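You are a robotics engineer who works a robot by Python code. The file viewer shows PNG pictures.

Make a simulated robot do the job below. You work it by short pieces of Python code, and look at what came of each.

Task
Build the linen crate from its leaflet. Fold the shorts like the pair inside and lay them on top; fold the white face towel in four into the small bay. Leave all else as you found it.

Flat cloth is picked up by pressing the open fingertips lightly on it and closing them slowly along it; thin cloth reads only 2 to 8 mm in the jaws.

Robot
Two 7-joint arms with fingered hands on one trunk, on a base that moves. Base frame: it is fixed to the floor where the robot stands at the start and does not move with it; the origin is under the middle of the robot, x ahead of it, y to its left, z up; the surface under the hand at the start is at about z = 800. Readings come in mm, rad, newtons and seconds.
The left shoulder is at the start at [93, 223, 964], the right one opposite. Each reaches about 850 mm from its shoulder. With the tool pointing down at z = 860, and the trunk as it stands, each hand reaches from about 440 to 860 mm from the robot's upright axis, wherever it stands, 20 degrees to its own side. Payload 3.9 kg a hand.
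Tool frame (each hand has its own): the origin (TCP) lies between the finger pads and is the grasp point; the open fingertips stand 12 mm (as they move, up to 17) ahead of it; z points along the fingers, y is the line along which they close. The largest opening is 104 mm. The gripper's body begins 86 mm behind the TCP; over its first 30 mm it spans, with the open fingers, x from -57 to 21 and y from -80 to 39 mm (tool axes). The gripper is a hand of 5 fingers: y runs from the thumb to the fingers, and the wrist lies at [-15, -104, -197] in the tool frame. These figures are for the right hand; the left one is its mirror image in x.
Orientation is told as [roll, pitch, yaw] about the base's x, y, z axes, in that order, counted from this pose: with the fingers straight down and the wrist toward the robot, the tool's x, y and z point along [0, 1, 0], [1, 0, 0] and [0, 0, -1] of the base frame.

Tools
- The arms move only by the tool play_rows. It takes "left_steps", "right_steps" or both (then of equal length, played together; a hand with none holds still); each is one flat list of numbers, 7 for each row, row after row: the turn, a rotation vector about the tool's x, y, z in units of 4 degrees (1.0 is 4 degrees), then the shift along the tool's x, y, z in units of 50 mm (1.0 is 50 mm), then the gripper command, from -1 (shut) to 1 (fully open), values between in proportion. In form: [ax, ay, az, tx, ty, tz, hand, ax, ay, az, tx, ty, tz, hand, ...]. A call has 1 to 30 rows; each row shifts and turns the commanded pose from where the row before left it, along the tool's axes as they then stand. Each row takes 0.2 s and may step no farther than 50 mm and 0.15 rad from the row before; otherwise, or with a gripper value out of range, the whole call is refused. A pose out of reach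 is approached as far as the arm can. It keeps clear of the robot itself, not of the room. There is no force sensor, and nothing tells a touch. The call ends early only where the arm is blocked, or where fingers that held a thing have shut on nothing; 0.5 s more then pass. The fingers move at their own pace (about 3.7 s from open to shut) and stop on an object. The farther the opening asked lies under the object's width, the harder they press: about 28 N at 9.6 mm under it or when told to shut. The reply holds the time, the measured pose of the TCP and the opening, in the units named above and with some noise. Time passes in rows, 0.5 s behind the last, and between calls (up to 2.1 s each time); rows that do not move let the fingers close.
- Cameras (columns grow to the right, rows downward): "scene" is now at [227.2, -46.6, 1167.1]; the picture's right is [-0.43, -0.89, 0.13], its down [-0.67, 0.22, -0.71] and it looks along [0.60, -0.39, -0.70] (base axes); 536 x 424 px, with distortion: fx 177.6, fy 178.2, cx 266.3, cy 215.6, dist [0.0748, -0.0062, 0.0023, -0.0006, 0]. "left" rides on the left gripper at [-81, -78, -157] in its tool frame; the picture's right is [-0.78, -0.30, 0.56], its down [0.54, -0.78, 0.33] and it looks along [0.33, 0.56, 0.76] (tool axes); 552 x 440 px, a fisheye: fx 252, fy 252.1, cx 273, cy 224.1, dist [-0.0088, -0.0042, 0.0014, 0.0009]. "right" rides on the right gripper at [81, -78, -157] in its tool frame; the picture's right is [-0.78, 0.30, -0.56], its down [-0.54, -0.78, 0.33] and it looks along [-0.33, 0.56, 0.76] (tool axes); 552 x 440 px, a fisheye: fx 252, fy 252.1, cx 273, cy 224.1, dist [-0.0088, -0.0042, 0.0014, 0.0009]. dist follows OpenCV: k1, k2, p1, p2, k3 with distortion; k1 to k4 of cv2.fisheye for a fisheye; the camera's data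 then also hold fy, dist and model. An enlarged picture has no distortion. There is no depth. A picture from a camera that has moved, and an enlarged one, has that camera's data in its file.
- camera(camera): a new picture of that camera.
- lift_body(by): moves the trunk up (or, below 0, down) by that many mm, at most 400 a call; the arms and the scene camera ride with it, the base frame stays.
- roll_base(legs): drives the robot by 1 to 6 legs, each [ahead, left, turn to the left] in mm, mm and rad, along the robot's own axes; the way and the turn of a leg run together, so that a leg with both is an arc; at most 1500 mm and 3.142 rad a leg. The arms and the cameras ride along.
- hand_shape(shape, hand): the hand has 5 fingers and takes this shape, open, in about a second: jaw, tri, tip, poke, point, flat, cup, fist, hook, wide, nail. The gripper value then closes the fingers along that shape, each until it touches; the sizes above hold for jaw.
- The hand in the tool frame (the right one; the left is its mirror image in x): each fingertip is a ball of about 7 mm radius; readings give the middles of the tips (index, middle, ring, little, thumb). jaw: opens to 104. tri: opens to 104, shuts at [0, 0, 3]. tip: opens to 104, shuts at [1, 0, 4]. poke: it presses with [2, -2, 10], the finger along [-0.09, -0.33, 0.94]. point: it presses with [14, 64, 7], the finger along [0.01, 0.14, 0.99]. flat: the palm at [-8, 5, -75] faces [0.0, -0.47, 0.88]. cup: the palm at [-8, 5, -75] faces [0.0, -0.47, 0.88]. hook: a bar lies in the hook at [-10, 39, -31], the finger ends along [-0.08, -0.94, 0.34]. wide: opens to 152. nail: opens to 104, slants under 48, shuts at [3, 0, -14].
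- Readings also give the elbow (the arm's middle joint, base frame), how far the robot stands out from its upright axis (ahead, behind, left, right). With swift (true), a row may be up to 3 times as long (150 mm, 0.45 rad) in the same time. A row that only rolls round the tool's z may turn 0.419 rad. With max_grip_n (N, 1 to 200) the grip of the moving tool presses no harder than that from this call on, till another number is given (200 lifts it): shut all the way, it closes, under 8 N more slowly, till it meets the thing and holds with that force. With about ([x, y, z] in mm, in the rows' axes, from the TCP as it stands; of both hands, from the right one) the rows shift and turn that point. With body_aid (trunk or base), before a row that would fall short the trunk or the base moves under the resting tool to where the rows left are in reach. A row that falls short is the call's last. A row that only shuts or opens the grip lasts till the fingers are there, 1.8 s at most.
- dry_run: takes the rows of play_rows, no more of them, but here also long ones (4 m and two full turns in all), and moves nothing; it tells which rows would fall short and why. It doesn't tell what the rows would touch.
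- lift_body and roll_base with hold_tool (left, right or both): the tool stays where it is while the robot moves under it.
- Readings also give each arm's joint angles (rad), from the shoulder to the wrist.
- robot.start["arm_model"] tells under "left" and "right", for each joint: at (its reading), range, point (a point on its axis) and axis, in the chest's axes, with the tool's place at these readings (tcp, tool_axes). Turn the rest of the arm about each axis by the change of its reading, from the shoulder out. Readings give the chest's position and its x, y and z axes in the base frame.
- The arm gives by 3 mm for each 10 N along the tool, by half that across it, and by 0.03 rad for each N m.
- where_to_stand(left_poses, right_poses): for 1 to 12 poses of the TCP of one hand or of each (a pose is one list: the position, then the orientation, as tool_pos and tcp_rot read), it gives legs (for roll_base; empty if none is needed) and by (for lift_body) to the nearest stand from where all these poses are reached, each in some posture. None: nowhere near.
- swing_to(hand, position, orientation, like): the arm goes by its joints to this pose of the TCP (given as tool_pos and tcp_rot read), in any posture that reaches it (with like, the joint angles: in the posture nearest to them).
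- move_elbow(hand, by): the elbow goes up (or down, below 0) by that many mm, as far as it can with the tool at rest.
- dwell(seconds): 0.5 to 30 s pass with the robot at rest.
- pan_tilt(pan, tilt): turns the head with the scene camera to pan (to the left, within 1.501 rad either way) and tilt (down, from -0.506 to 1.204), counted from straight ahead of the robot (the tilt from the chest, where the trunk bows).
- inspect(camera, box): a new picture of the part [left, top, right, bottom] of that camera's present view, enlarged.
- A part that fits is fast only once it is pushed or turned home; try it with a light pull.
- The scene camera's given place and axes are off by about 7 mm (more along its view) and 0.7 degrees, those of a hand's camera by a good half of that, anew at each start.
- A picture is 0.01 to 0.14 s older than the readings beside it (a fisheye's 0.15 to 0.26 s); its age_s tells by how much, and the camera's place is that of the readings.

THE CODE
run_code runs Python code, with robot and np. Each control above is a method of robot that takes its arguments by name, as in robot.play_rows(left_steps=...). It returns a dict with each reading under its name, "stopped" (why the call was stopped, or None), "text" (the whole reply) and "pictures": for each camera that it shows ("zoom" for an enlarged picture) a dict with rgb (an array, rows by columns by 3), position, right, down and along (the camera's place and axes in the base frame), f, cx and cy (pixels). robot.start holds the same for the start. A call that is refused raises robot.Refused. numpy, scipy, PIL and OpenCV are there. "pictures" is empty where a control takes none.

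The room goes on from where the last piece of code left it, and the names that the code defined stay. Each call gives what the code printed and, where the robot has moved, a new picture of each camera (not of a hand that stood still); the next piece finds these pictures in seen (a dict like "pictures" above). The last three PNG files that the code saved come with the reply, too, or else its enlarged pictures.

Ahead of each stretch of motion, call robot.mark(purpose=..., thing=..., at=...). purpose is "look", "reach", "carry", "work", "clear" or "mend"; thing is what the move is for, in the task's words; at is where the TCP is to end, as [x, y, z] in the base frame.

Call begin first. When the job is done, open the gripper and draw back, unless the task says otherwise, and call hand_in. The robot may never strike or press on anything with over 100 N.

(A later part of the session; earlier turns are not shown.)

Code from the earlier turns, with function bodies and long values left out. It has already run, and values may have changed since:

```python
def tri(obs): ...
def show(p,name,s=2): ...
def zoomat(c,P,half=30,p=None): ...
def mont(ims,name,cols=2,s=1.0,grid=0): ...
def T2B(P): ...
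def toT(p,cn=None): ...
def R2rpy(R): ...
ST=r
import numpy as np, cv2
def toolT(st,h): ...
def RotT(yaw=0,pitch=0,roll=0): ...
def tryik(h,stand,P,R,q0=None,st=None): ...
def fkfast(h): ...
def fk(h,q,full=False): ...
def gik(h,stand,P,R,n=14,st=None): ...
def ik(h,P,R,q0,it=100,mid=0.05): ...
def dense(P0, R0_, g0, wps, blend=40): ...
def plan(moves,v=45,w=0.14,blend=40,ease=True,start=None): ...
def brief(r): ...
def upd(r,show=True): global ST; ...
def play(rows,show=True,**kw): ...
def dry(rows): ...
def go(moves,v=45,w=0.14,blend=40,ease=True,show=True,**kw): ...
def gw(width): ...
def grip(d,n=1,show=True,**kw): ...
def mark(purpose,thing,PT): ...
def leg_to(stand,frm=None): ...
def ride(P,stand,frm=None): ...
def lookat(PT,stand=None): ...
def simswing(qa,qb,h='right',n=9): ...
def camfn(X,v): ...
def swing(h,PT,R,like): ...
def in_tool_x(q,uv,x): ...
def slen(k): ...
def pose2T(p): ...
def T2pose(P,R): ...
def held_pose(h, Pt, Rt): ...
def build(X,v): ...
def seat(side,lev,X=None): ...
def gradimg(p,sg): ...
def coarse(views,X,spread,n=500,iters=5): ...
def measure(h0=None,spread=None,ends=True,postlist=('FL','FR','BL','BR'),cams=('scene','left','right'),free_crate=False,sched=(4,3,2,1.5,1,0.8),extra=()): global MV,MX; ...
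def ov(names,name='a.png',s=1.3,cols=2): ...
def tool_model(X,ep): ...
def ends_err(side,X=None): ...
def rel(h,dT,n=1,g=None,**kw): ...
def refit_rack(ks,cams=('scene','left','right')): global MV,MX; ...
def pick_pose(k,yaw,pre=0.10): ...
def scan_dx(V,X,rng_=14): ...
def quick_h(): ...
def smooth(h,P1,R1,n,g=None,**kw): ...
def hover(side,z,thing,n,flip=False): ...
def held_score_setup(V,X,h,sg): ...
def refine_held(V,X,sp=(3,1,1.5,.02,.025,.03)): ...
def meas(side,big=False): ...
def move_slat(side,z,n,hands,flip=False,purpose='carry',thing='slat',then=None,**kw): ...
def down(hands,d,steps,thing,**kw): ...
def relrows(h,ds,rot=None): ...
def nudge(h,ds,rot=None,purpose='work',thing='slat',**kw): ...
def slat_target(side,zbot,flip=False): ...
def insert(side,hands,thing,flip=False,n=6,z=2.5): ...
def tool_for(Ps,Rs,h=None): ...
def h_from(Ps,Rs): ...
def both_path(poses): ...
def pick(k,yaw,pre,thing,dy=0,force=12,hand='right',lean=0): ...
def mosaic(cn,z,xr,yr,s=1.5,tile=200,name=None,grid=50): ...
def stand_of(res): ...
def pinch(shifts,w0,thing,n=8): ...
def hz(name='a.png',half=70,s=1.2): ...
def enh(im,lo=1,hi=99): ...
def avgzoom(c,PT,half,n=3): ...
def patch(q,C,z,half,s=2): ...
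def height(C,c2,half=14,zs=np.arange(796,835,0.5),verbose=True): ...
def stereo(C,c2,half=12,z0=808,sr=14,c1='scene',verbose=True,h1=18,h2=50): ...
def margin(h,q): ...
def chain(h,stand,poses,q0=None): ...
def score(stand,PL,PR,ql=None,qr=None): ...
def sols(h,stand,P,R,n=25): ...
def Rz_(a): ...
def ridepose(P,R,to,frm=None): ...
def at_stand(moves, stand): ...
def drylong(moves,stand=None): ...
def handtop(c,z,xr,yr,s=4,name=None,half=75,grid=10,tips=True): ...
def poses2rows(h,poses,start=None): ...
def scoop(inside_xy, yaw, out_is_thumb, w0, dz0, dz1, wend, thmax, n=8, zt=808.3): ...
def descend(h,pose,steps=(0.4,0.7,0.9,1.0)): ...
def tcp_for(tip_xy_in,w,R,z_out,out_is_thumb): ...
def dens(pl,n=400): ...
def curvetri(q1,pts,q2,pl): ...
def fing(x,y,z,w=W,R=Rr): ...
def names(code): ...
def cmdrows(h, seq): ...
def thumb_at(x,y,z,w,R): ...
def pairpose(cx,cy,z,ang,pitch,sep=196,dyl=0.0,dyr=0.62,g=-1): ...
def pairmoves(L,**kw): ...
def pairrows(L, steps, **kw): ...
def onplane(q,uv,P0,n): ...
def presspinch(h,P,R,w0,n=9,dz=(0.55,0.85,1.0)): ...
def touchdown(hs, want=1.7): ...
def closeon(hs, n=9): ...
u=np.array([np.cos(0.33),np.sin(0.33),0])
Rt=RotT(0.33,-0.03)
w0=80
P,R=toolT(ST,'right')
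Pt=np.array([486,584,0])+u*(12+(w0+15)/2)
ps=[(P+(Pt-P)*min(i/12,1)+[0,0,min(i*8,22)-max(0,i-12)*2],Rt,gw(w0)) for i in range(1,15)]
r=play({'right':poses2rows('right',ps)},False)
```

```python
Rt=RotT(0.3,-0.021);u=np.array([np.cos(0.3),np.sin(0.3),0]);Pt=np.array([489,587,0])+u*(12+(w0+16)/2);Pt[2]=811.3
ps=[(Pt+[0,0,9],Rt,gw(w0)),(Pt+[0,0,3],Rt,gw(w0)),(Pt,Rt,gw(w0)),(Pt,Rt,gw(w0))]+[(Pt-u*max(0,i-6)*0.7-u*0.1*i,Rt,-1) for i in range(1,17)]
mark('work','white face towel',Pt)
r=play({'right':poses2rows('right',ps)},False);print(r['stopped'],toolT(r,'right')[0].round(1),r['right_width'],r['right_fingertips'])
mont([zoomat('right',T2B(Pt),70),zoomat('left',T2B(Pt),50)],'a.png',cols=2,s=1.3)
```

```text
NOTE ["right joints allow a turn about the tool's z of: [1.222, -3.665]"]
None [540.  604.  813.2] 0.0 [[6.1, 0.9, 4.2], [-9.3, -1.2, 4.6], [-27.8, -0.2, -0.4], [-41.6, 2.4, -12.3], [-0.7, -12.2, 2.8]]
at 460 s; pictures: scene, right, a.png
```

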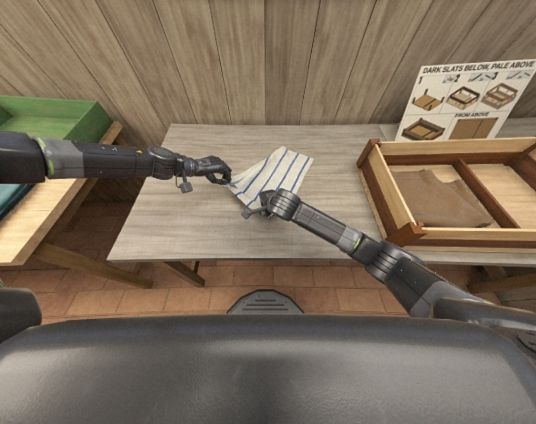

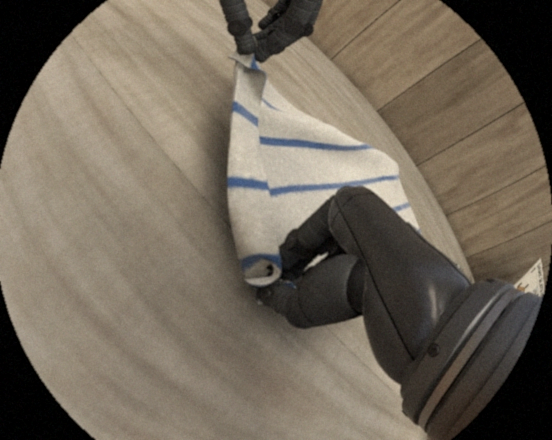

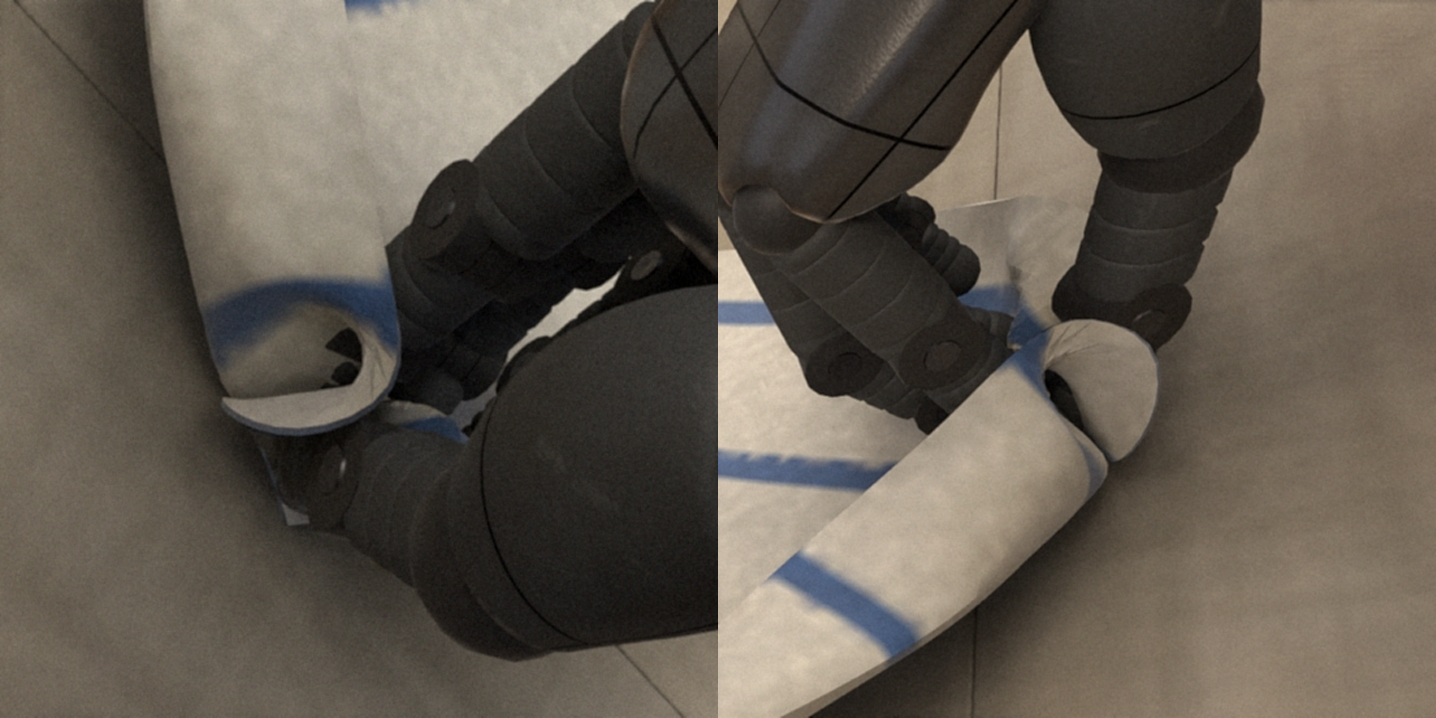

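```python
mv={'left':[([622,758,915],RotT(-0.95,-0.3),-1),([590,740,1020],RotT(-0.75,-0.4),-1)],'right':[([541,598,860],RotT(0.33,-0.15),-1),([555,540,1020],RotT(0.55,-0.4),-1)]}
rows,_=plan(mv,v=20,blend=30);d=dry(rows)
mark('work','white face towel',[555,540,1020]);r=play(rows)
print(r['left_fingertips'],r['right_fingertips'])
mont([zoomat('scene',T2B([600,620,930]),70),zoomat('left',T2B([560,570,1000]),70),zoomat('right',T2B([580,700,1000]),70)],'a.png',cols=3,s=1)
```

```text
DRY 13 every row is in reach
left fingertips at the last pose, as now bent (base frame): [[812.0, 480.0, 1021.0], [823.0, 489.0, 1020.0], [835.0, 501.0, 1022.0], [847.0, 510.0, 1033.0], [807.0, 493.0, 1019.0]]
right fingertips at the last pose, as now bent (base frame): [[708.0, 320.0, 1014.0], [709.0, 304.0, 1014.0], [712.0, 286.0, 1018.0], [712.0, 272.0, 1030.0], [697.0, 311.0, 1010.0]]
NOTE ["left joints allow a turn about the tool's z of: [6.283, -2.443]", "right joints allow a turn about the tool's z of: [1.047, -3.84]"]
t=462.9 stop=None rob=[94.097, 609.566, -0.004]
 l P=[589.3, 738.9, 1019.9] rpy=[-0.002, -0.396, -0.753] w=3.8 q=[2.17, 0.86, -2.46, 2.04, 0.2, -0.18, 1.65] el=[306.0, 1071.0, 1313.0]
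 r P=[553.7, 538.6, 1017.4] rpy=[-0.002, -0.398, 0.55] w=0.0 q=[0.78, 0.68, -0.79, 2.25, 0.56, -1.21, 0.62] el=[303.0, 189.0, 1023.0]
[[-0.6, 10.3, 4.1], [12.2, 6.9, 2.9], [28.1, 3.0, 0.9], [43.0, 5.3, -11.9], [-0.3, -3.1, -0.4]] [[6.1, 0.9, 4.2], [-9.3, -1.2, 4.6], [-27.8, -0.2, -0.4], [-41.6, 2.4, -12.3], [-0.7, -12.2, 2.8]]
at 464 s; pictures: scene, right, left, a.png
```

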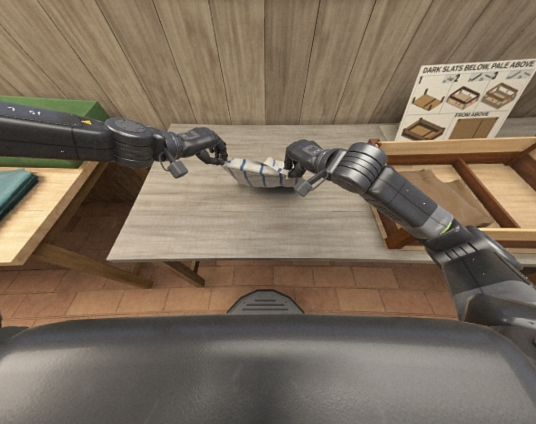

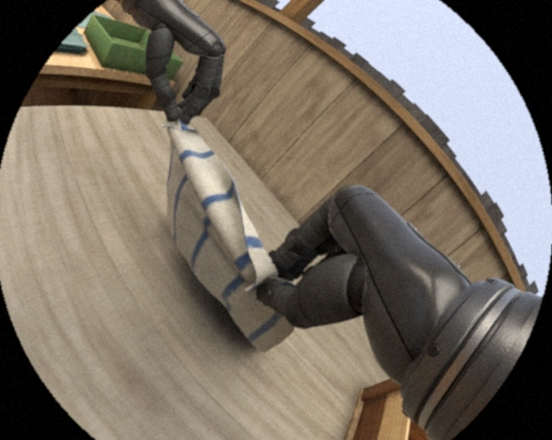

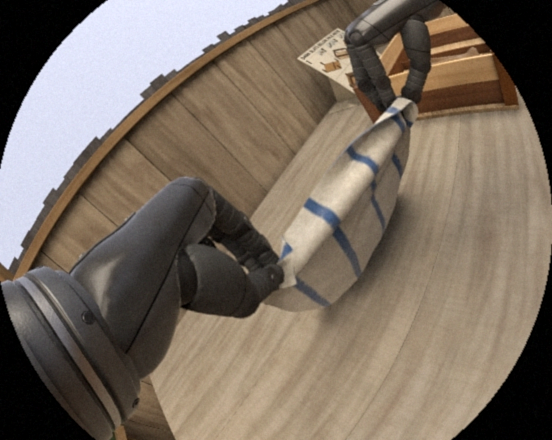

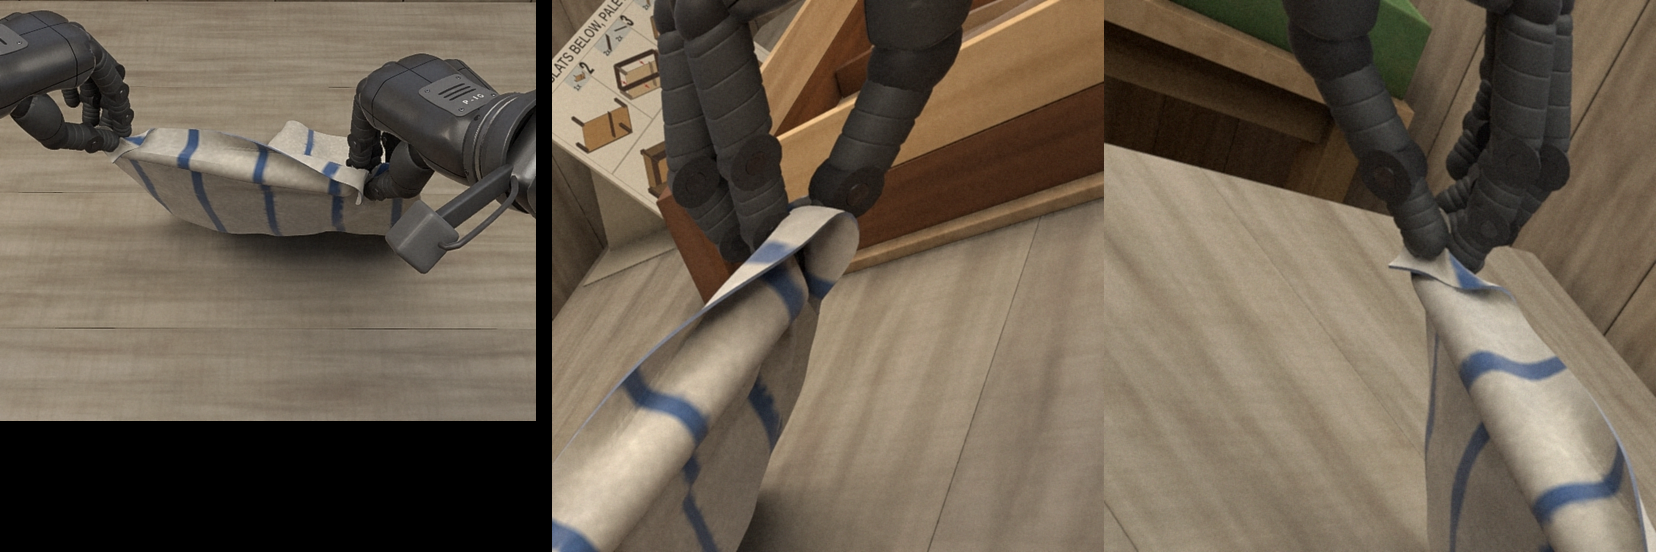

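```python
KW=dict(sep=206,dyl=-0.6,dyr=0.7)
rows=pairrows([(571.5,639,1019,-0.17,-0.4),(560,630,1120,-0.08,-0.5),(510,615,1255,0,-0.6)],12,**KW)
d=dry(rows)
mark('work','white face towel',[510,512,1255]);r=play(rows)
print(r['left_fingertips'],r['right_fingertips'])
zs=zoomat('scene',T2B([510,615,1000]),105);show(zs,'a.png',1.8)
```

```text
DRY 12 every row is in reach
left fingertips at the last pose, as now bent (base frame): [[731.0, 488.0, 1258.0], [739.0, 499.0, 1256.0], [749.0, 513.0, 1256.0], [758.0, 526.0, 1267.0], [723.0, 498.0, 1253.0]]
right fingertips at the last pose, as now bent (base frame): [[658.0, 310.0, 1253.0], [662.0, 294.0, 1252.0], [666.0, 277.0, 1255.0], [666.0, 262.0, 1266.0], [650.0, 299.0, 1246.0]]
NOTE ["left joints allow a turn about the tool's z of: [0.175, -2.967]", "right joints allow a turn about the tool's z of: [2.269, -3.665]"]
t=467.2 stop=None rob=[94.097, 609.566, -0.004]
 l P=[509.1, 718.8, 1255.2] rpy=[0.0, -0.602, -0.594] w=0.6 q=[2.79, 1.0, -2.3, 2.33, 1.15, -0.51, 1.17] el=[192.0, 1097.0, 1377.0]
 r P=[511.1, 511.3, 1255.3] rpy=[0.005, -0.6, 0.696] w=0.0 q=[1.25, 0.76, -0.49, 2.28, 1.17, -1.36, 0.58] el=[348.0, 164.0, 1140.0]
[[-0.6, 10.3, 4.1], [12.8, 5.0, 3.0], [27.7, 2.5, -0.2], [42.5, 4.0, -11.7], [-1.7, -1.8, 0.4]] [[6.1, 0.9, 4.2], [-9.3, -1.2, 4.6], [-27.8, -0.2, -0.4], [-41.6, 2.4, -12.3], [-0.7, -12.2, 2.8]]
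at 468 s; pictures: scene, right, left, a.png
```

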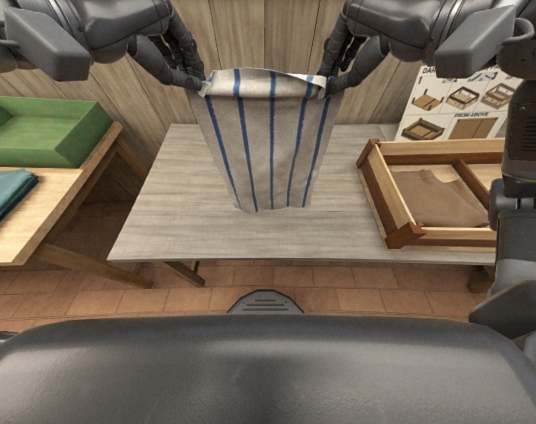

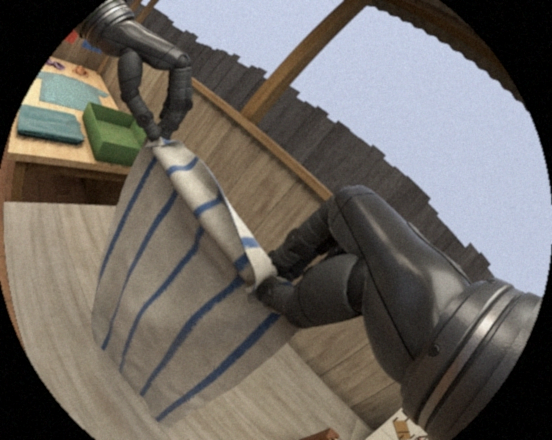

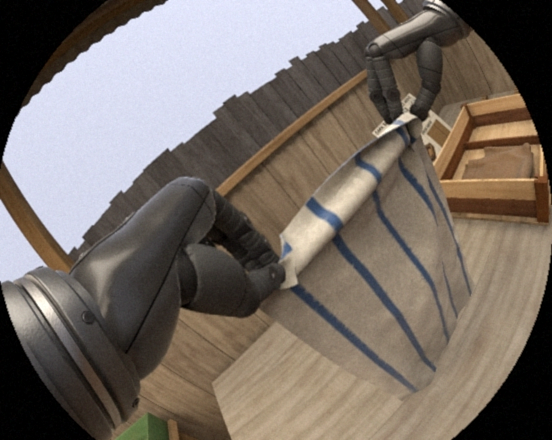

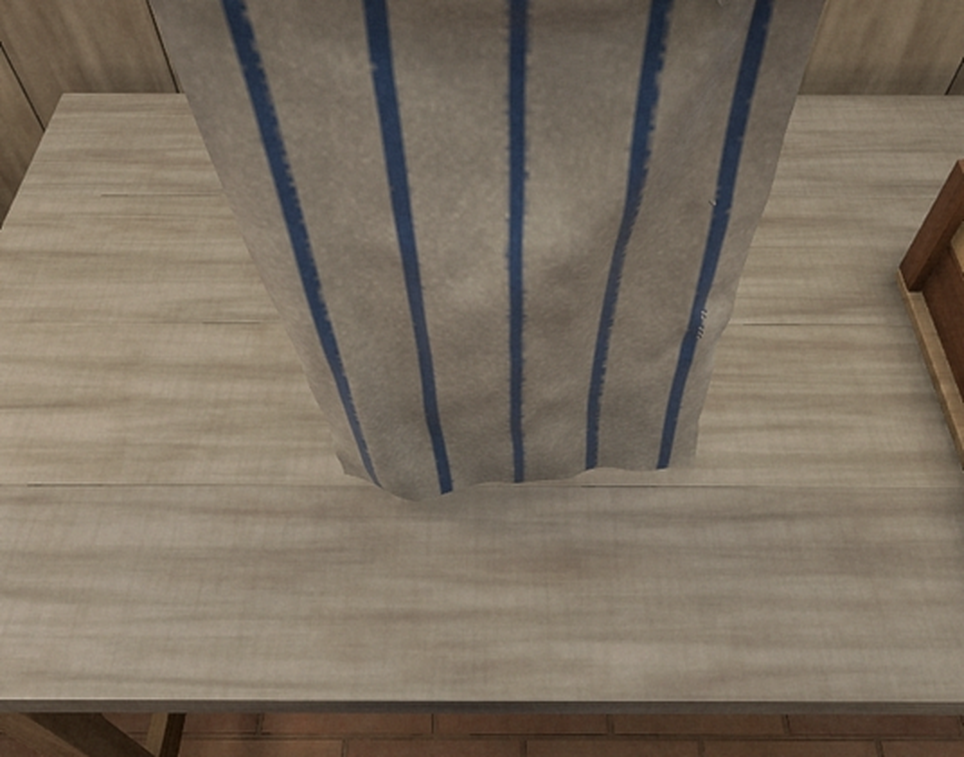

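```python
qs=toT(zs,'scene');zl=zoomat('left',T2B([510,615,870]),80);zr=zoomat('right',T2B([510,615,870]),80)
mont([zl,zr],'a.png',cols=2,s=1.3);ql,qr=toT(zl,'left'),toT(zr,'right')
for uv in [(345,474),(378,486),(447,492),(518,482),(591,469),(662,468),(694,467)]:
    print(onplane(qs,np.array(uv)/1.8,[510,0,0],np.array([1.,0,0])).round(0))
```

```text
[510. 715. 885.]
[510. 692. 869.]
[510. 640. 861.]
[510. 585. 875.]
[510. 531. 893.]
[510. 478. 895.]
[510. 455. 896.]
at 469 s; pictures: a.png
```

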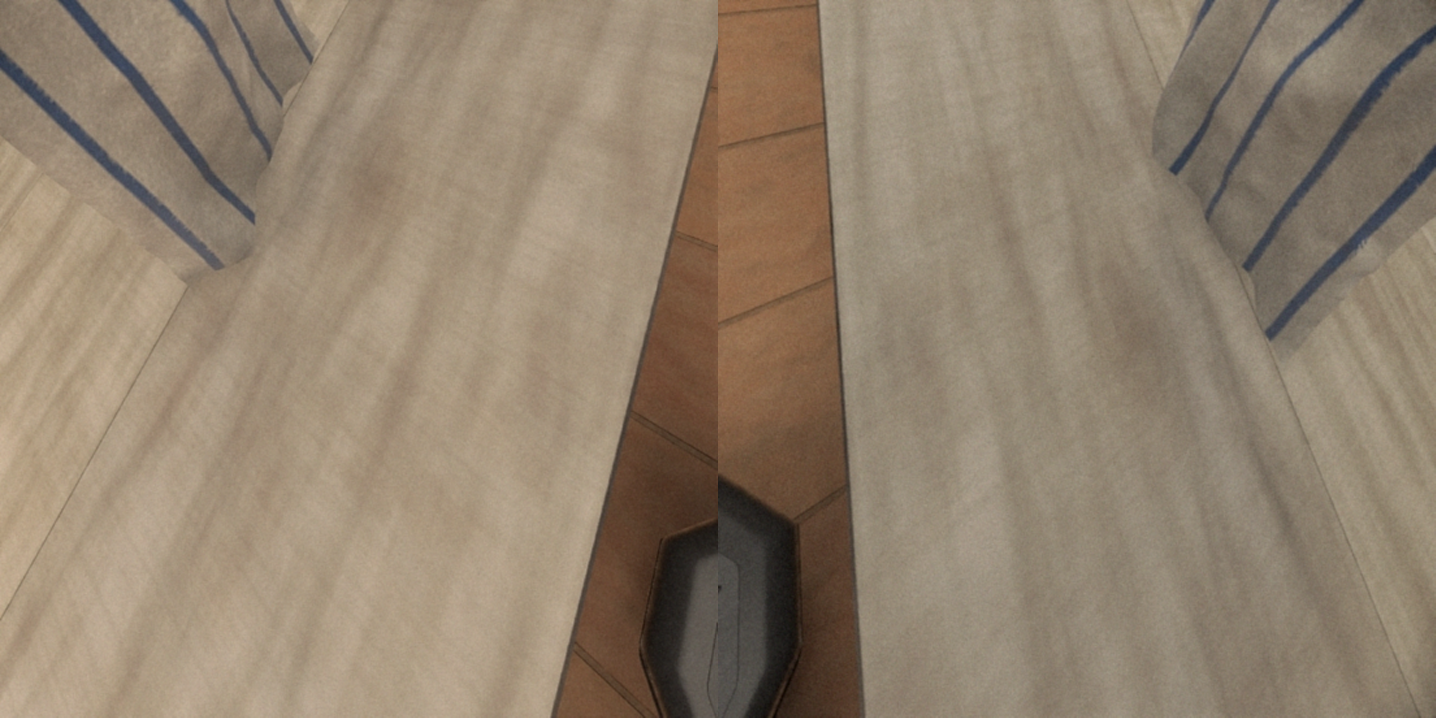

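```python
S5=[(378,486),(447,492),(518,482),(591,469),(662,468)]
L5=[(220,268),(254,222),(270,158),(282,104),(312,60)];R5=[None,(1173-718,173),(1208-718,218),(1247-718,271),(1270-718,338)]
for s,l,r_ in zip(S5,L5,R5):
    o=[(qs,np.array(s)/1.8),(ql,np.array(l)/1.3)]+([(qr,np.array(r_)/1.3)] if r_ else [])
    X,e=tri(o);print(X.round(0),np.round(e,1))
show(zoomat('scene',T2B([510,615,1230]),85),'a.png',2)
```

```text
[515. 695. 860.] [1.2 1.2]
[519. 641. 842.] [2.3 3.3 1.5]
[526. 583. 850.] [1.1 2.1 2. ]
[539. 523. 848.] [1.8 2.3 1.7]
[532. 468. 858.] [2.8 2.8 2.2]
at 469 s; pictures: a.png
```

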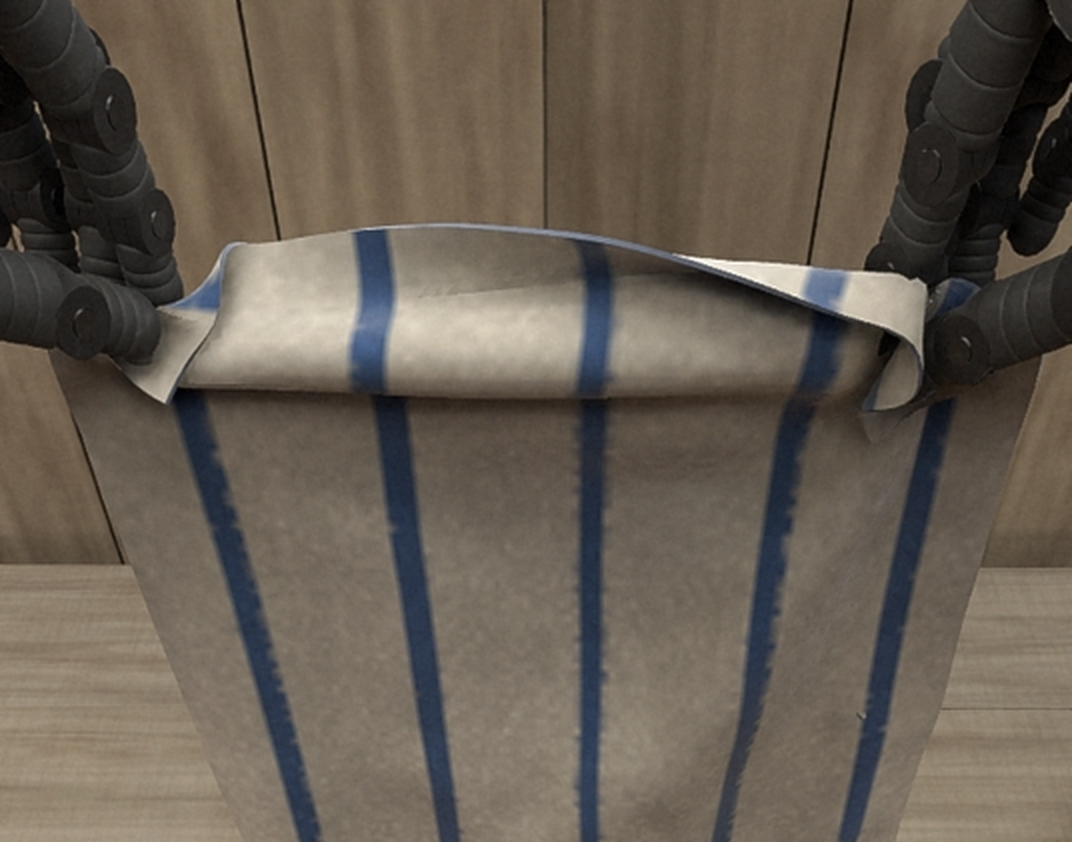

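```python
def pairpose(cx,cy,z,ang,pitch,dzr=0.0,sep=196,dyl=0.0,dyr=0.62,g=-1):
    n=np.array([-np.sin(ang),np.cos(ang),0]);C=np.array([cx,cy,z],float)
    return (C+n*sep/2-[0,0,dzr/2],RotT(ang+dyl,pitch),g),(C-n*sep/2+[0,0,dzr/2],RotT(ang+dyr,pitch),g)
KW=dict(sep=205,dyl=-0.6,dyr=0.7)
rows=pairrows([(510,615,1255,0,-0.6,0),(514,615,1226,0,-0.58,-7),(542,615,1204,0,-0.55,-8),(584,615,1175,0,-0.5,-8),(780,615,978,0,-0.3,-8)],22,**KW)
d=dry(rows)
if 'every row is in reach' in d['text']:
    mark('work','white face towel',[780,512,974]);r=play(rows)
    print(r['left_fingertips'],r['right_fingertips'])
    m=mosaic('scene',804,(480,900),(400,820),2.2,200,'b.png')
```

```text
DRY 22 every row is in reach
left fingertips at the last pose, as now bent (base frame): [[986.0, 394.0, 982.0], [994.0, 406.0, 981.0], [1005.0, 418.0, 983.0], [1016.0, 428.0, 995.0], [978.0, 404.0, 981.0]]
right fingertips at the last pose, as now bent (base frame): [[909.0, 217.0, 970.0], [913.0, 201.0, 970.0], [919.0, 184.0, 974.0], [922.0, 171.0, 986.0], [900.0, 206.0, 967.0]]
NOTE ["left joints allow a turn about the tool's z of: [0.0, 0.0]", "right joints allow a turn about the tool's z of: [2.094, -0.698]"]
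t=474.0 stop=None rob=[94.097, 609.566, -0.004]
 l P=[781.4, 717.6, 982.3] rpy=[0.002, -0.302, -0.602] w=0.6 q=[1.68, 0.5, -1.96, 1.17, 1.74, -0.34, 0.04] el=[407.0, 972.0, 1222.0]
 r P=[779.9, 512.2, 973.4] rpy=[0.003, -0.298, 0.696] w=0.0 q=[1.11, 0.37, -0.8, 1.1, 1.13, -0.9, -0.29] el=[394.0, 280.0, 1072.0]
[[-1.2, 10.5, 4.7], [12.2, 3.5, 3.3], [27.7, 2.5, -0.2], [42.8, 3.6, -12.1], [-2.3, -1.3, -0.5]] [[5.7, 1.6, 3.8], [-9.3, -1.2, 4.6], [-27.8, -0.2, -0.4], [-41.6, 2.4, -12.3], [-1.1, -11.0, 2.2]]
at 474 s; pictures: scene, right, left, b.png
```

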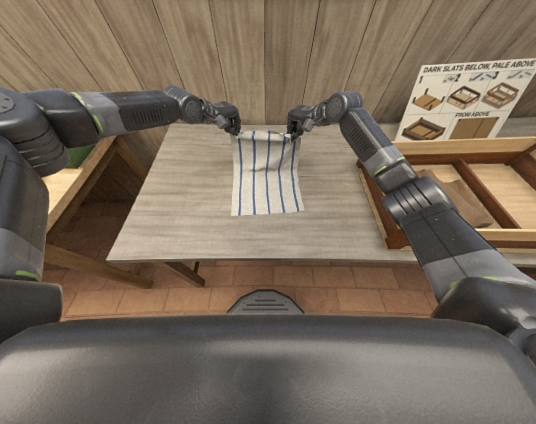

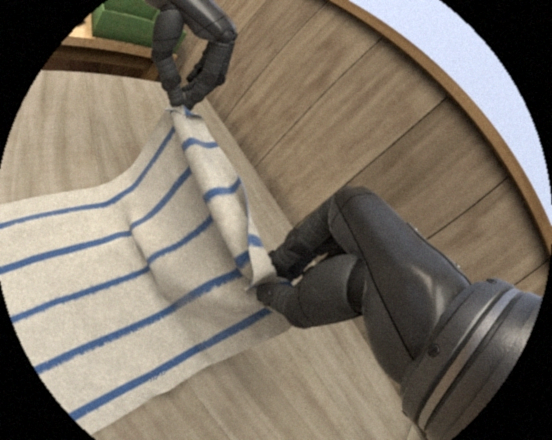

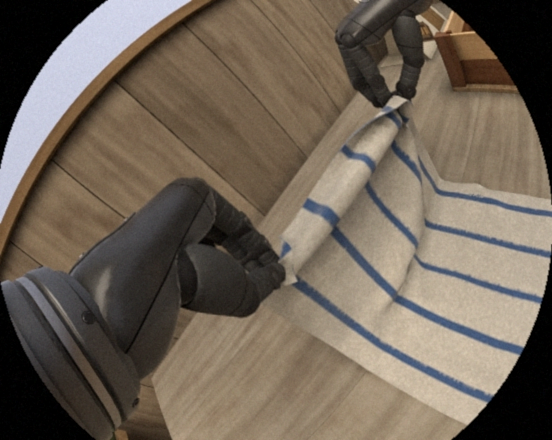

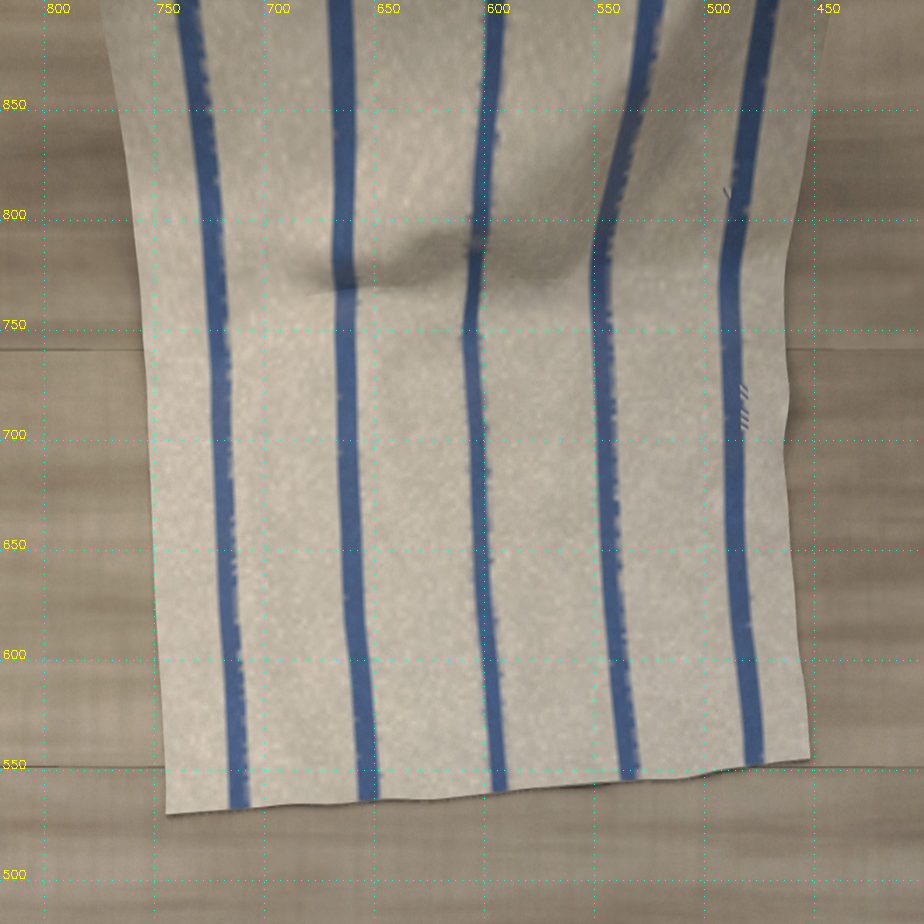

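```python
rows=pairrows([(780.6,615,978,0,-0.3,-8),(705,613,958,0.04,-0.3,-5),(635,611,882,0.09,-0.3,-2),(604,609,828,0.115,-0.3,0)],16,**KW)
d=dry(rows)
mark('work','white face towel',[616,507,828]);r=play(rows)
print(r['left_fingertips'],r['right_fingertips'])
m=mosaic('scene',806,(480,840),(400,820),2.2,200,'b.png')
hz('a.png',100,1.2)
```

```text
DRY 16 every row is in reach
left fingertips at the last pose, as now bent (base frame): [[808.0, 453.0, 827.0], [813.0, 467.0, 826.0], [823.0, 480.0, 829.0], [832.0, 492.0, 840.0], [799.0, 462.0, 828.0]]
right fingertips at the last pose, as now bent (base frame): [[754.0, 268.0, 825.0], [758.0, 253.0, 824.0], [766.0, 237.0, 828.0], [771.0, 223.0, 840.0], [745.0, 256.0, 822.0]]
NOTE ["left joints allow a turn about the tool's z of: [5.585, -2.443]", "right joints allow a turn about the tool's z of: [2.094, -2.967]"]
t=478.1 stop=None rob=[94.097, 609.566, -0.004]
 l P=[592.1, 710.8, 828.6] rpy=[-0.002, -0.3, -0.486] w=0.0 q=[1.16, 0.79, -1.74, 1.86, 0.13, -0.66, 1.32] el=[332.0, 1050.0, 1099.0]
 r P=[616.0, 505.7, 827.6] rpy=[-0.002, -0.297, 0.817] w=0.0 q=[0.62, 0.65, -0.86, 1.64, 1.01, -0.67, -0.19] el=[275.0, 199.0, 988.0]
[[-0.9, 11.6, 5.4], [12.2, 3.5, 3.3], [28.4, 1.0, 0.8], [42.8, 3.6, -12.1], [-2.1, -1.3, 1.2]] [[5.7, 1.6, 3.8], [-9.3, -1.2, 4.6], [-27.8, -0.2, -0.4], [-41.6, 2.4, -12.3], [-1.1, -11.0, 2.2]]
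at 478 s; pictures: scene, right, left, b.png, a.png
```

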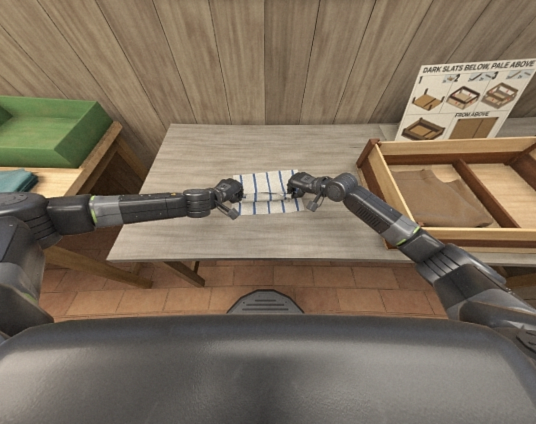

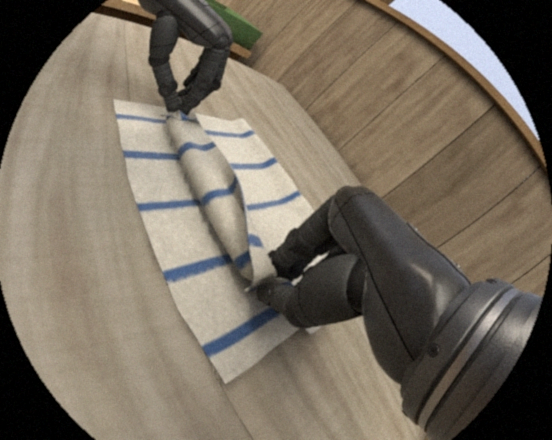

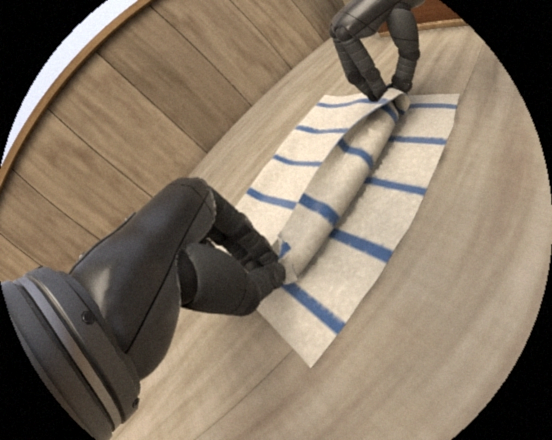

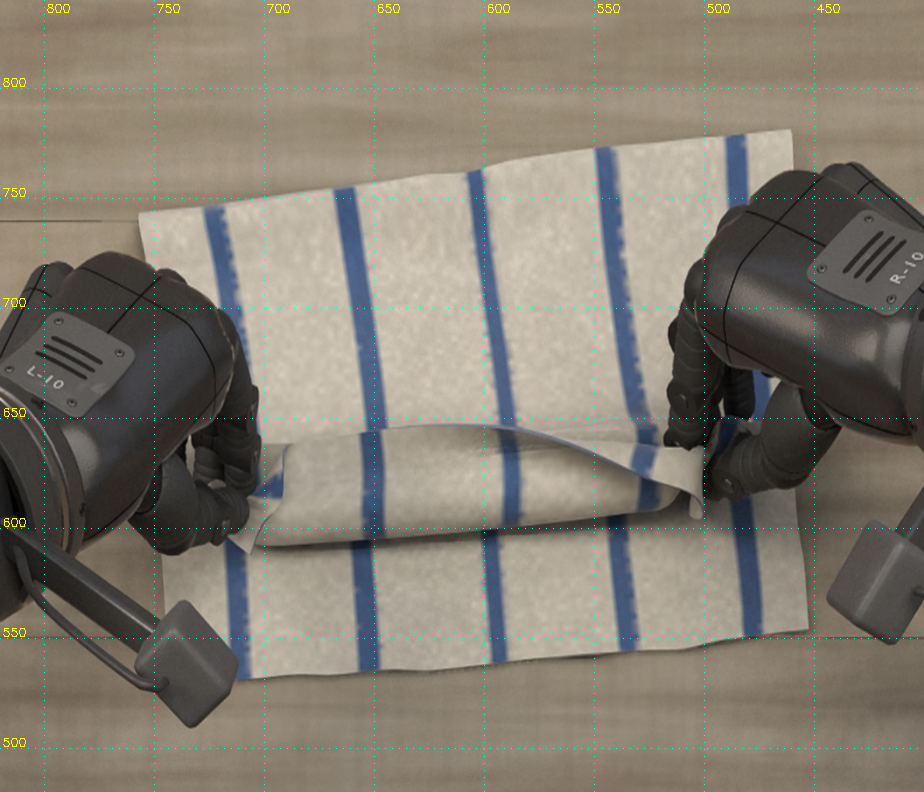

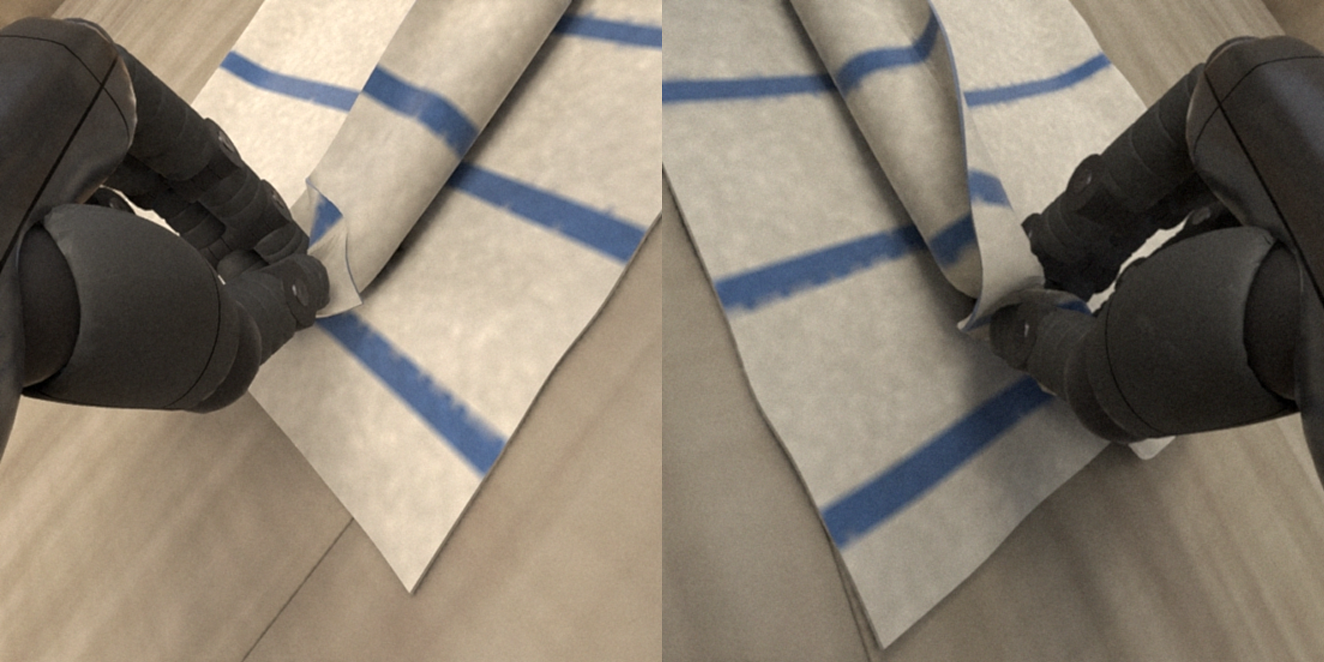

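```python
r1=pairrows([(604,609,828,0.115,-0.3,0),(650,614,895,0.07,-0.3,-2),(715,620,952,0.03,-0.3,-5),(772,624,966,0.01,-0.3,-8)],11,**KW)
st0=pairpose(772,624,966,0.01,-0.3,-8,**KW)
def pairrows_from(L,steps,start,**kw):
    from scipy.interpolate import PchipInterpolator
    L=np.array(L,float);d=np.r_[0,np.cumsum(np.linalg.norm(np.diff(L[:,:3],axis=0),axis=1)+100*np.abs(np.diff(L[:,3])))]
    u=np.linspace(0,1,steps+1)[1:];u=0.5*u+0.5*(0.5-0.5*np.cos(np.pi*u))
    S=PchipInterpolator(d/d[-1],L)(u);mv=pairmoves(S,**kw);return {h:poses2rows(h,mv[h],start[h]) for h in mv}
r2=pairrows_from([(772,624,966,0.01,-0.3,-8),(715,623,938,0.02,-0.3,-5),(650,621,872,0.03,-0.3,-2),(616,619,826,0.04,-0.3,0)],14,{'left':st0[0][:2],'right':st0[1][:2]},**KW)
rows={h:np.vstack([r1[h],r2[h]]) for h in r1};d=dry(rows)
mark('mend','white face towel',[620,517,826]);r=play(rows)
print(r['left_fingertips'],r['right_fingertips'])
m=mosaic('scene',806,(480,840),(400,820),2.2,200,'b.png')
```

```text
DRY 25 every row is in reach
left fingertips at the last pose, as now bent (base frame): [[829.0, 455.0, 824.0], [835.0, 469.0, 824.0], [845.0, 482.0, 826.0], [856.0, 492.0, 838.0], [821.0, 465.0, 825.0]]
right fingertips at the last pose, as now bent (base frame): [[762.0, 277.0, 823.0], [765.0, 261.0, 822.0], [772.0, 245.0, 826.0], [775.0, 231.0, 838.0], [752.0, 266.0, 820.0]]
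NOTE ["left joints allow a turn about the tool's z of: [5.411, -2.618]", "right joints allow a turn about the tool's z of: [1.745, -2.967]"]
t=484.3 stop=None rob=[94.097, 609.566, -0.004]
 l P=[610.6, 721.9, 825.7] rpy=[0.0, -0.304, -0.553] w=0.0 q=[1.13, 0.81, -1.66, 1.77, 0.25, -0.52, 1.14] el=[327.0, 1053.0, 1093.0]
 r P=[620.6, 517.1, 826.2] rpy=[0.002, -0.298, 0.742] w=0.0 q=[0.6, 0.6, -0.83, 1.65, 0.85, -0.7, -0.04] el=[276.0, 211.0, 977.0]
[[-0.9, 11.6, 5.4], [12.2, 3.5, 3.3], [28.4, 1.0, 0.8], [42.8, 3.6, -12.1], [-2.1, -1.3, 1.2]] [[5.7, 1.6, 3.8], [-9.3, -1.2, 4.6], [-27.8, -0.2, -0.4], [-41.6, 2.4, -12.3], [-1.1, -11.0, 2.2]]
at 484 s; pictures: scene, right, left, b.png
```

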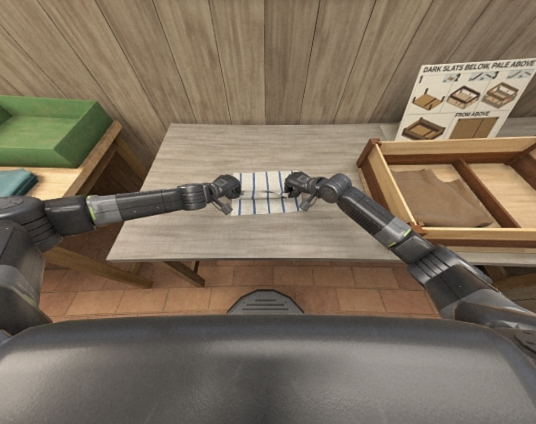

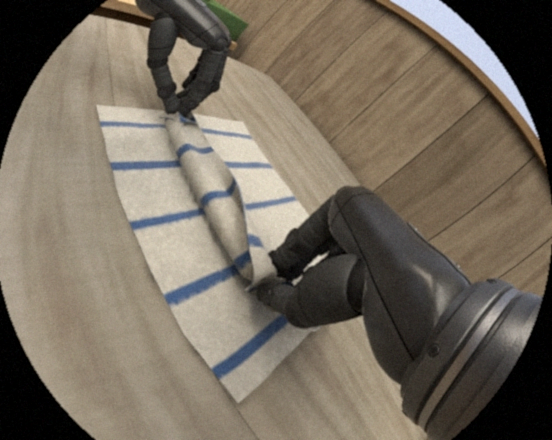

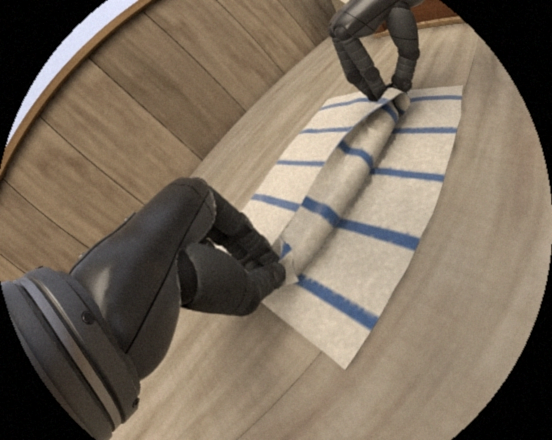

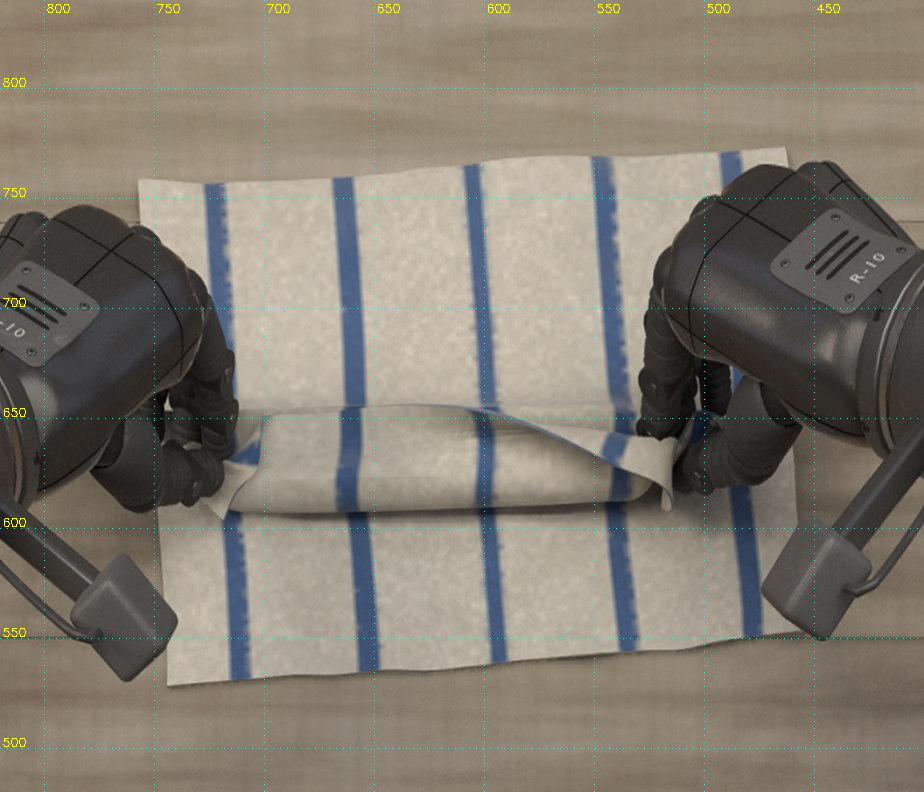

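```python
rows={}
for h in('left','right'):
    P,R=toolT(ST,h);y=R2rpy(R)[2];uu=np.array([np.cos(y),np.sin(y),0])
    ps=[(P-uu*2.5*i+[0,0,1.5*i],RotT(y,-0.3+0.03*i),gw(5.5*i)) for i in range(1,8)]
    ps+=[(P-uu*18+[0,0,22],RotT(y,-0.07),gw(44)),(P-uu*18+[0,0,34],RotT(y,-0.05),gw(50)),(P-uu*18+[0,0,42],RotT(y,-0.05),gw(55))]
    rows[h]=poses2rows(h,ps)
mark('clear','white face towel',toolT(ST,'right')[0]+[-13,-12,42]);r=play(rows)
m=mosaic('scene',806,(480,840),(400,820),2.2,200,'b.png')
mont([zoomat(h,T2B([600,610,810]),120) for h in('left','right')],'a.png',cols=2,s=1.3)
```

```text
NOTE ["left joints allow a turn about the tool's z of: [0.175, -2.618]", "right joints allow a turn about the tool's z of: [1.92, -2.793]"]
t=486.8 stop=None rob=[94.097, 609.566, -0.004]
 l P=[595.4, 730.7, 868.0] rpy=[-0.002, -0.044, -0.556] w=52.9 q=[1.48, 0.77, -1.88, 1.81, 0.84, -0.67, 0.87] el=[358.0, 1044.0, 1170.0]
 r P=[606.5, 504.9, 868.9] rpy=[-0.007, -0.056, 0.741] w=53.1 q=[0.77, 0.6, -0.86, 1.72, 0.88, -1.09, 0.07] el=[312.0, 213.0, 1007.0]
at 487 s; pictures: scene, right, left, b.png, a.png
```

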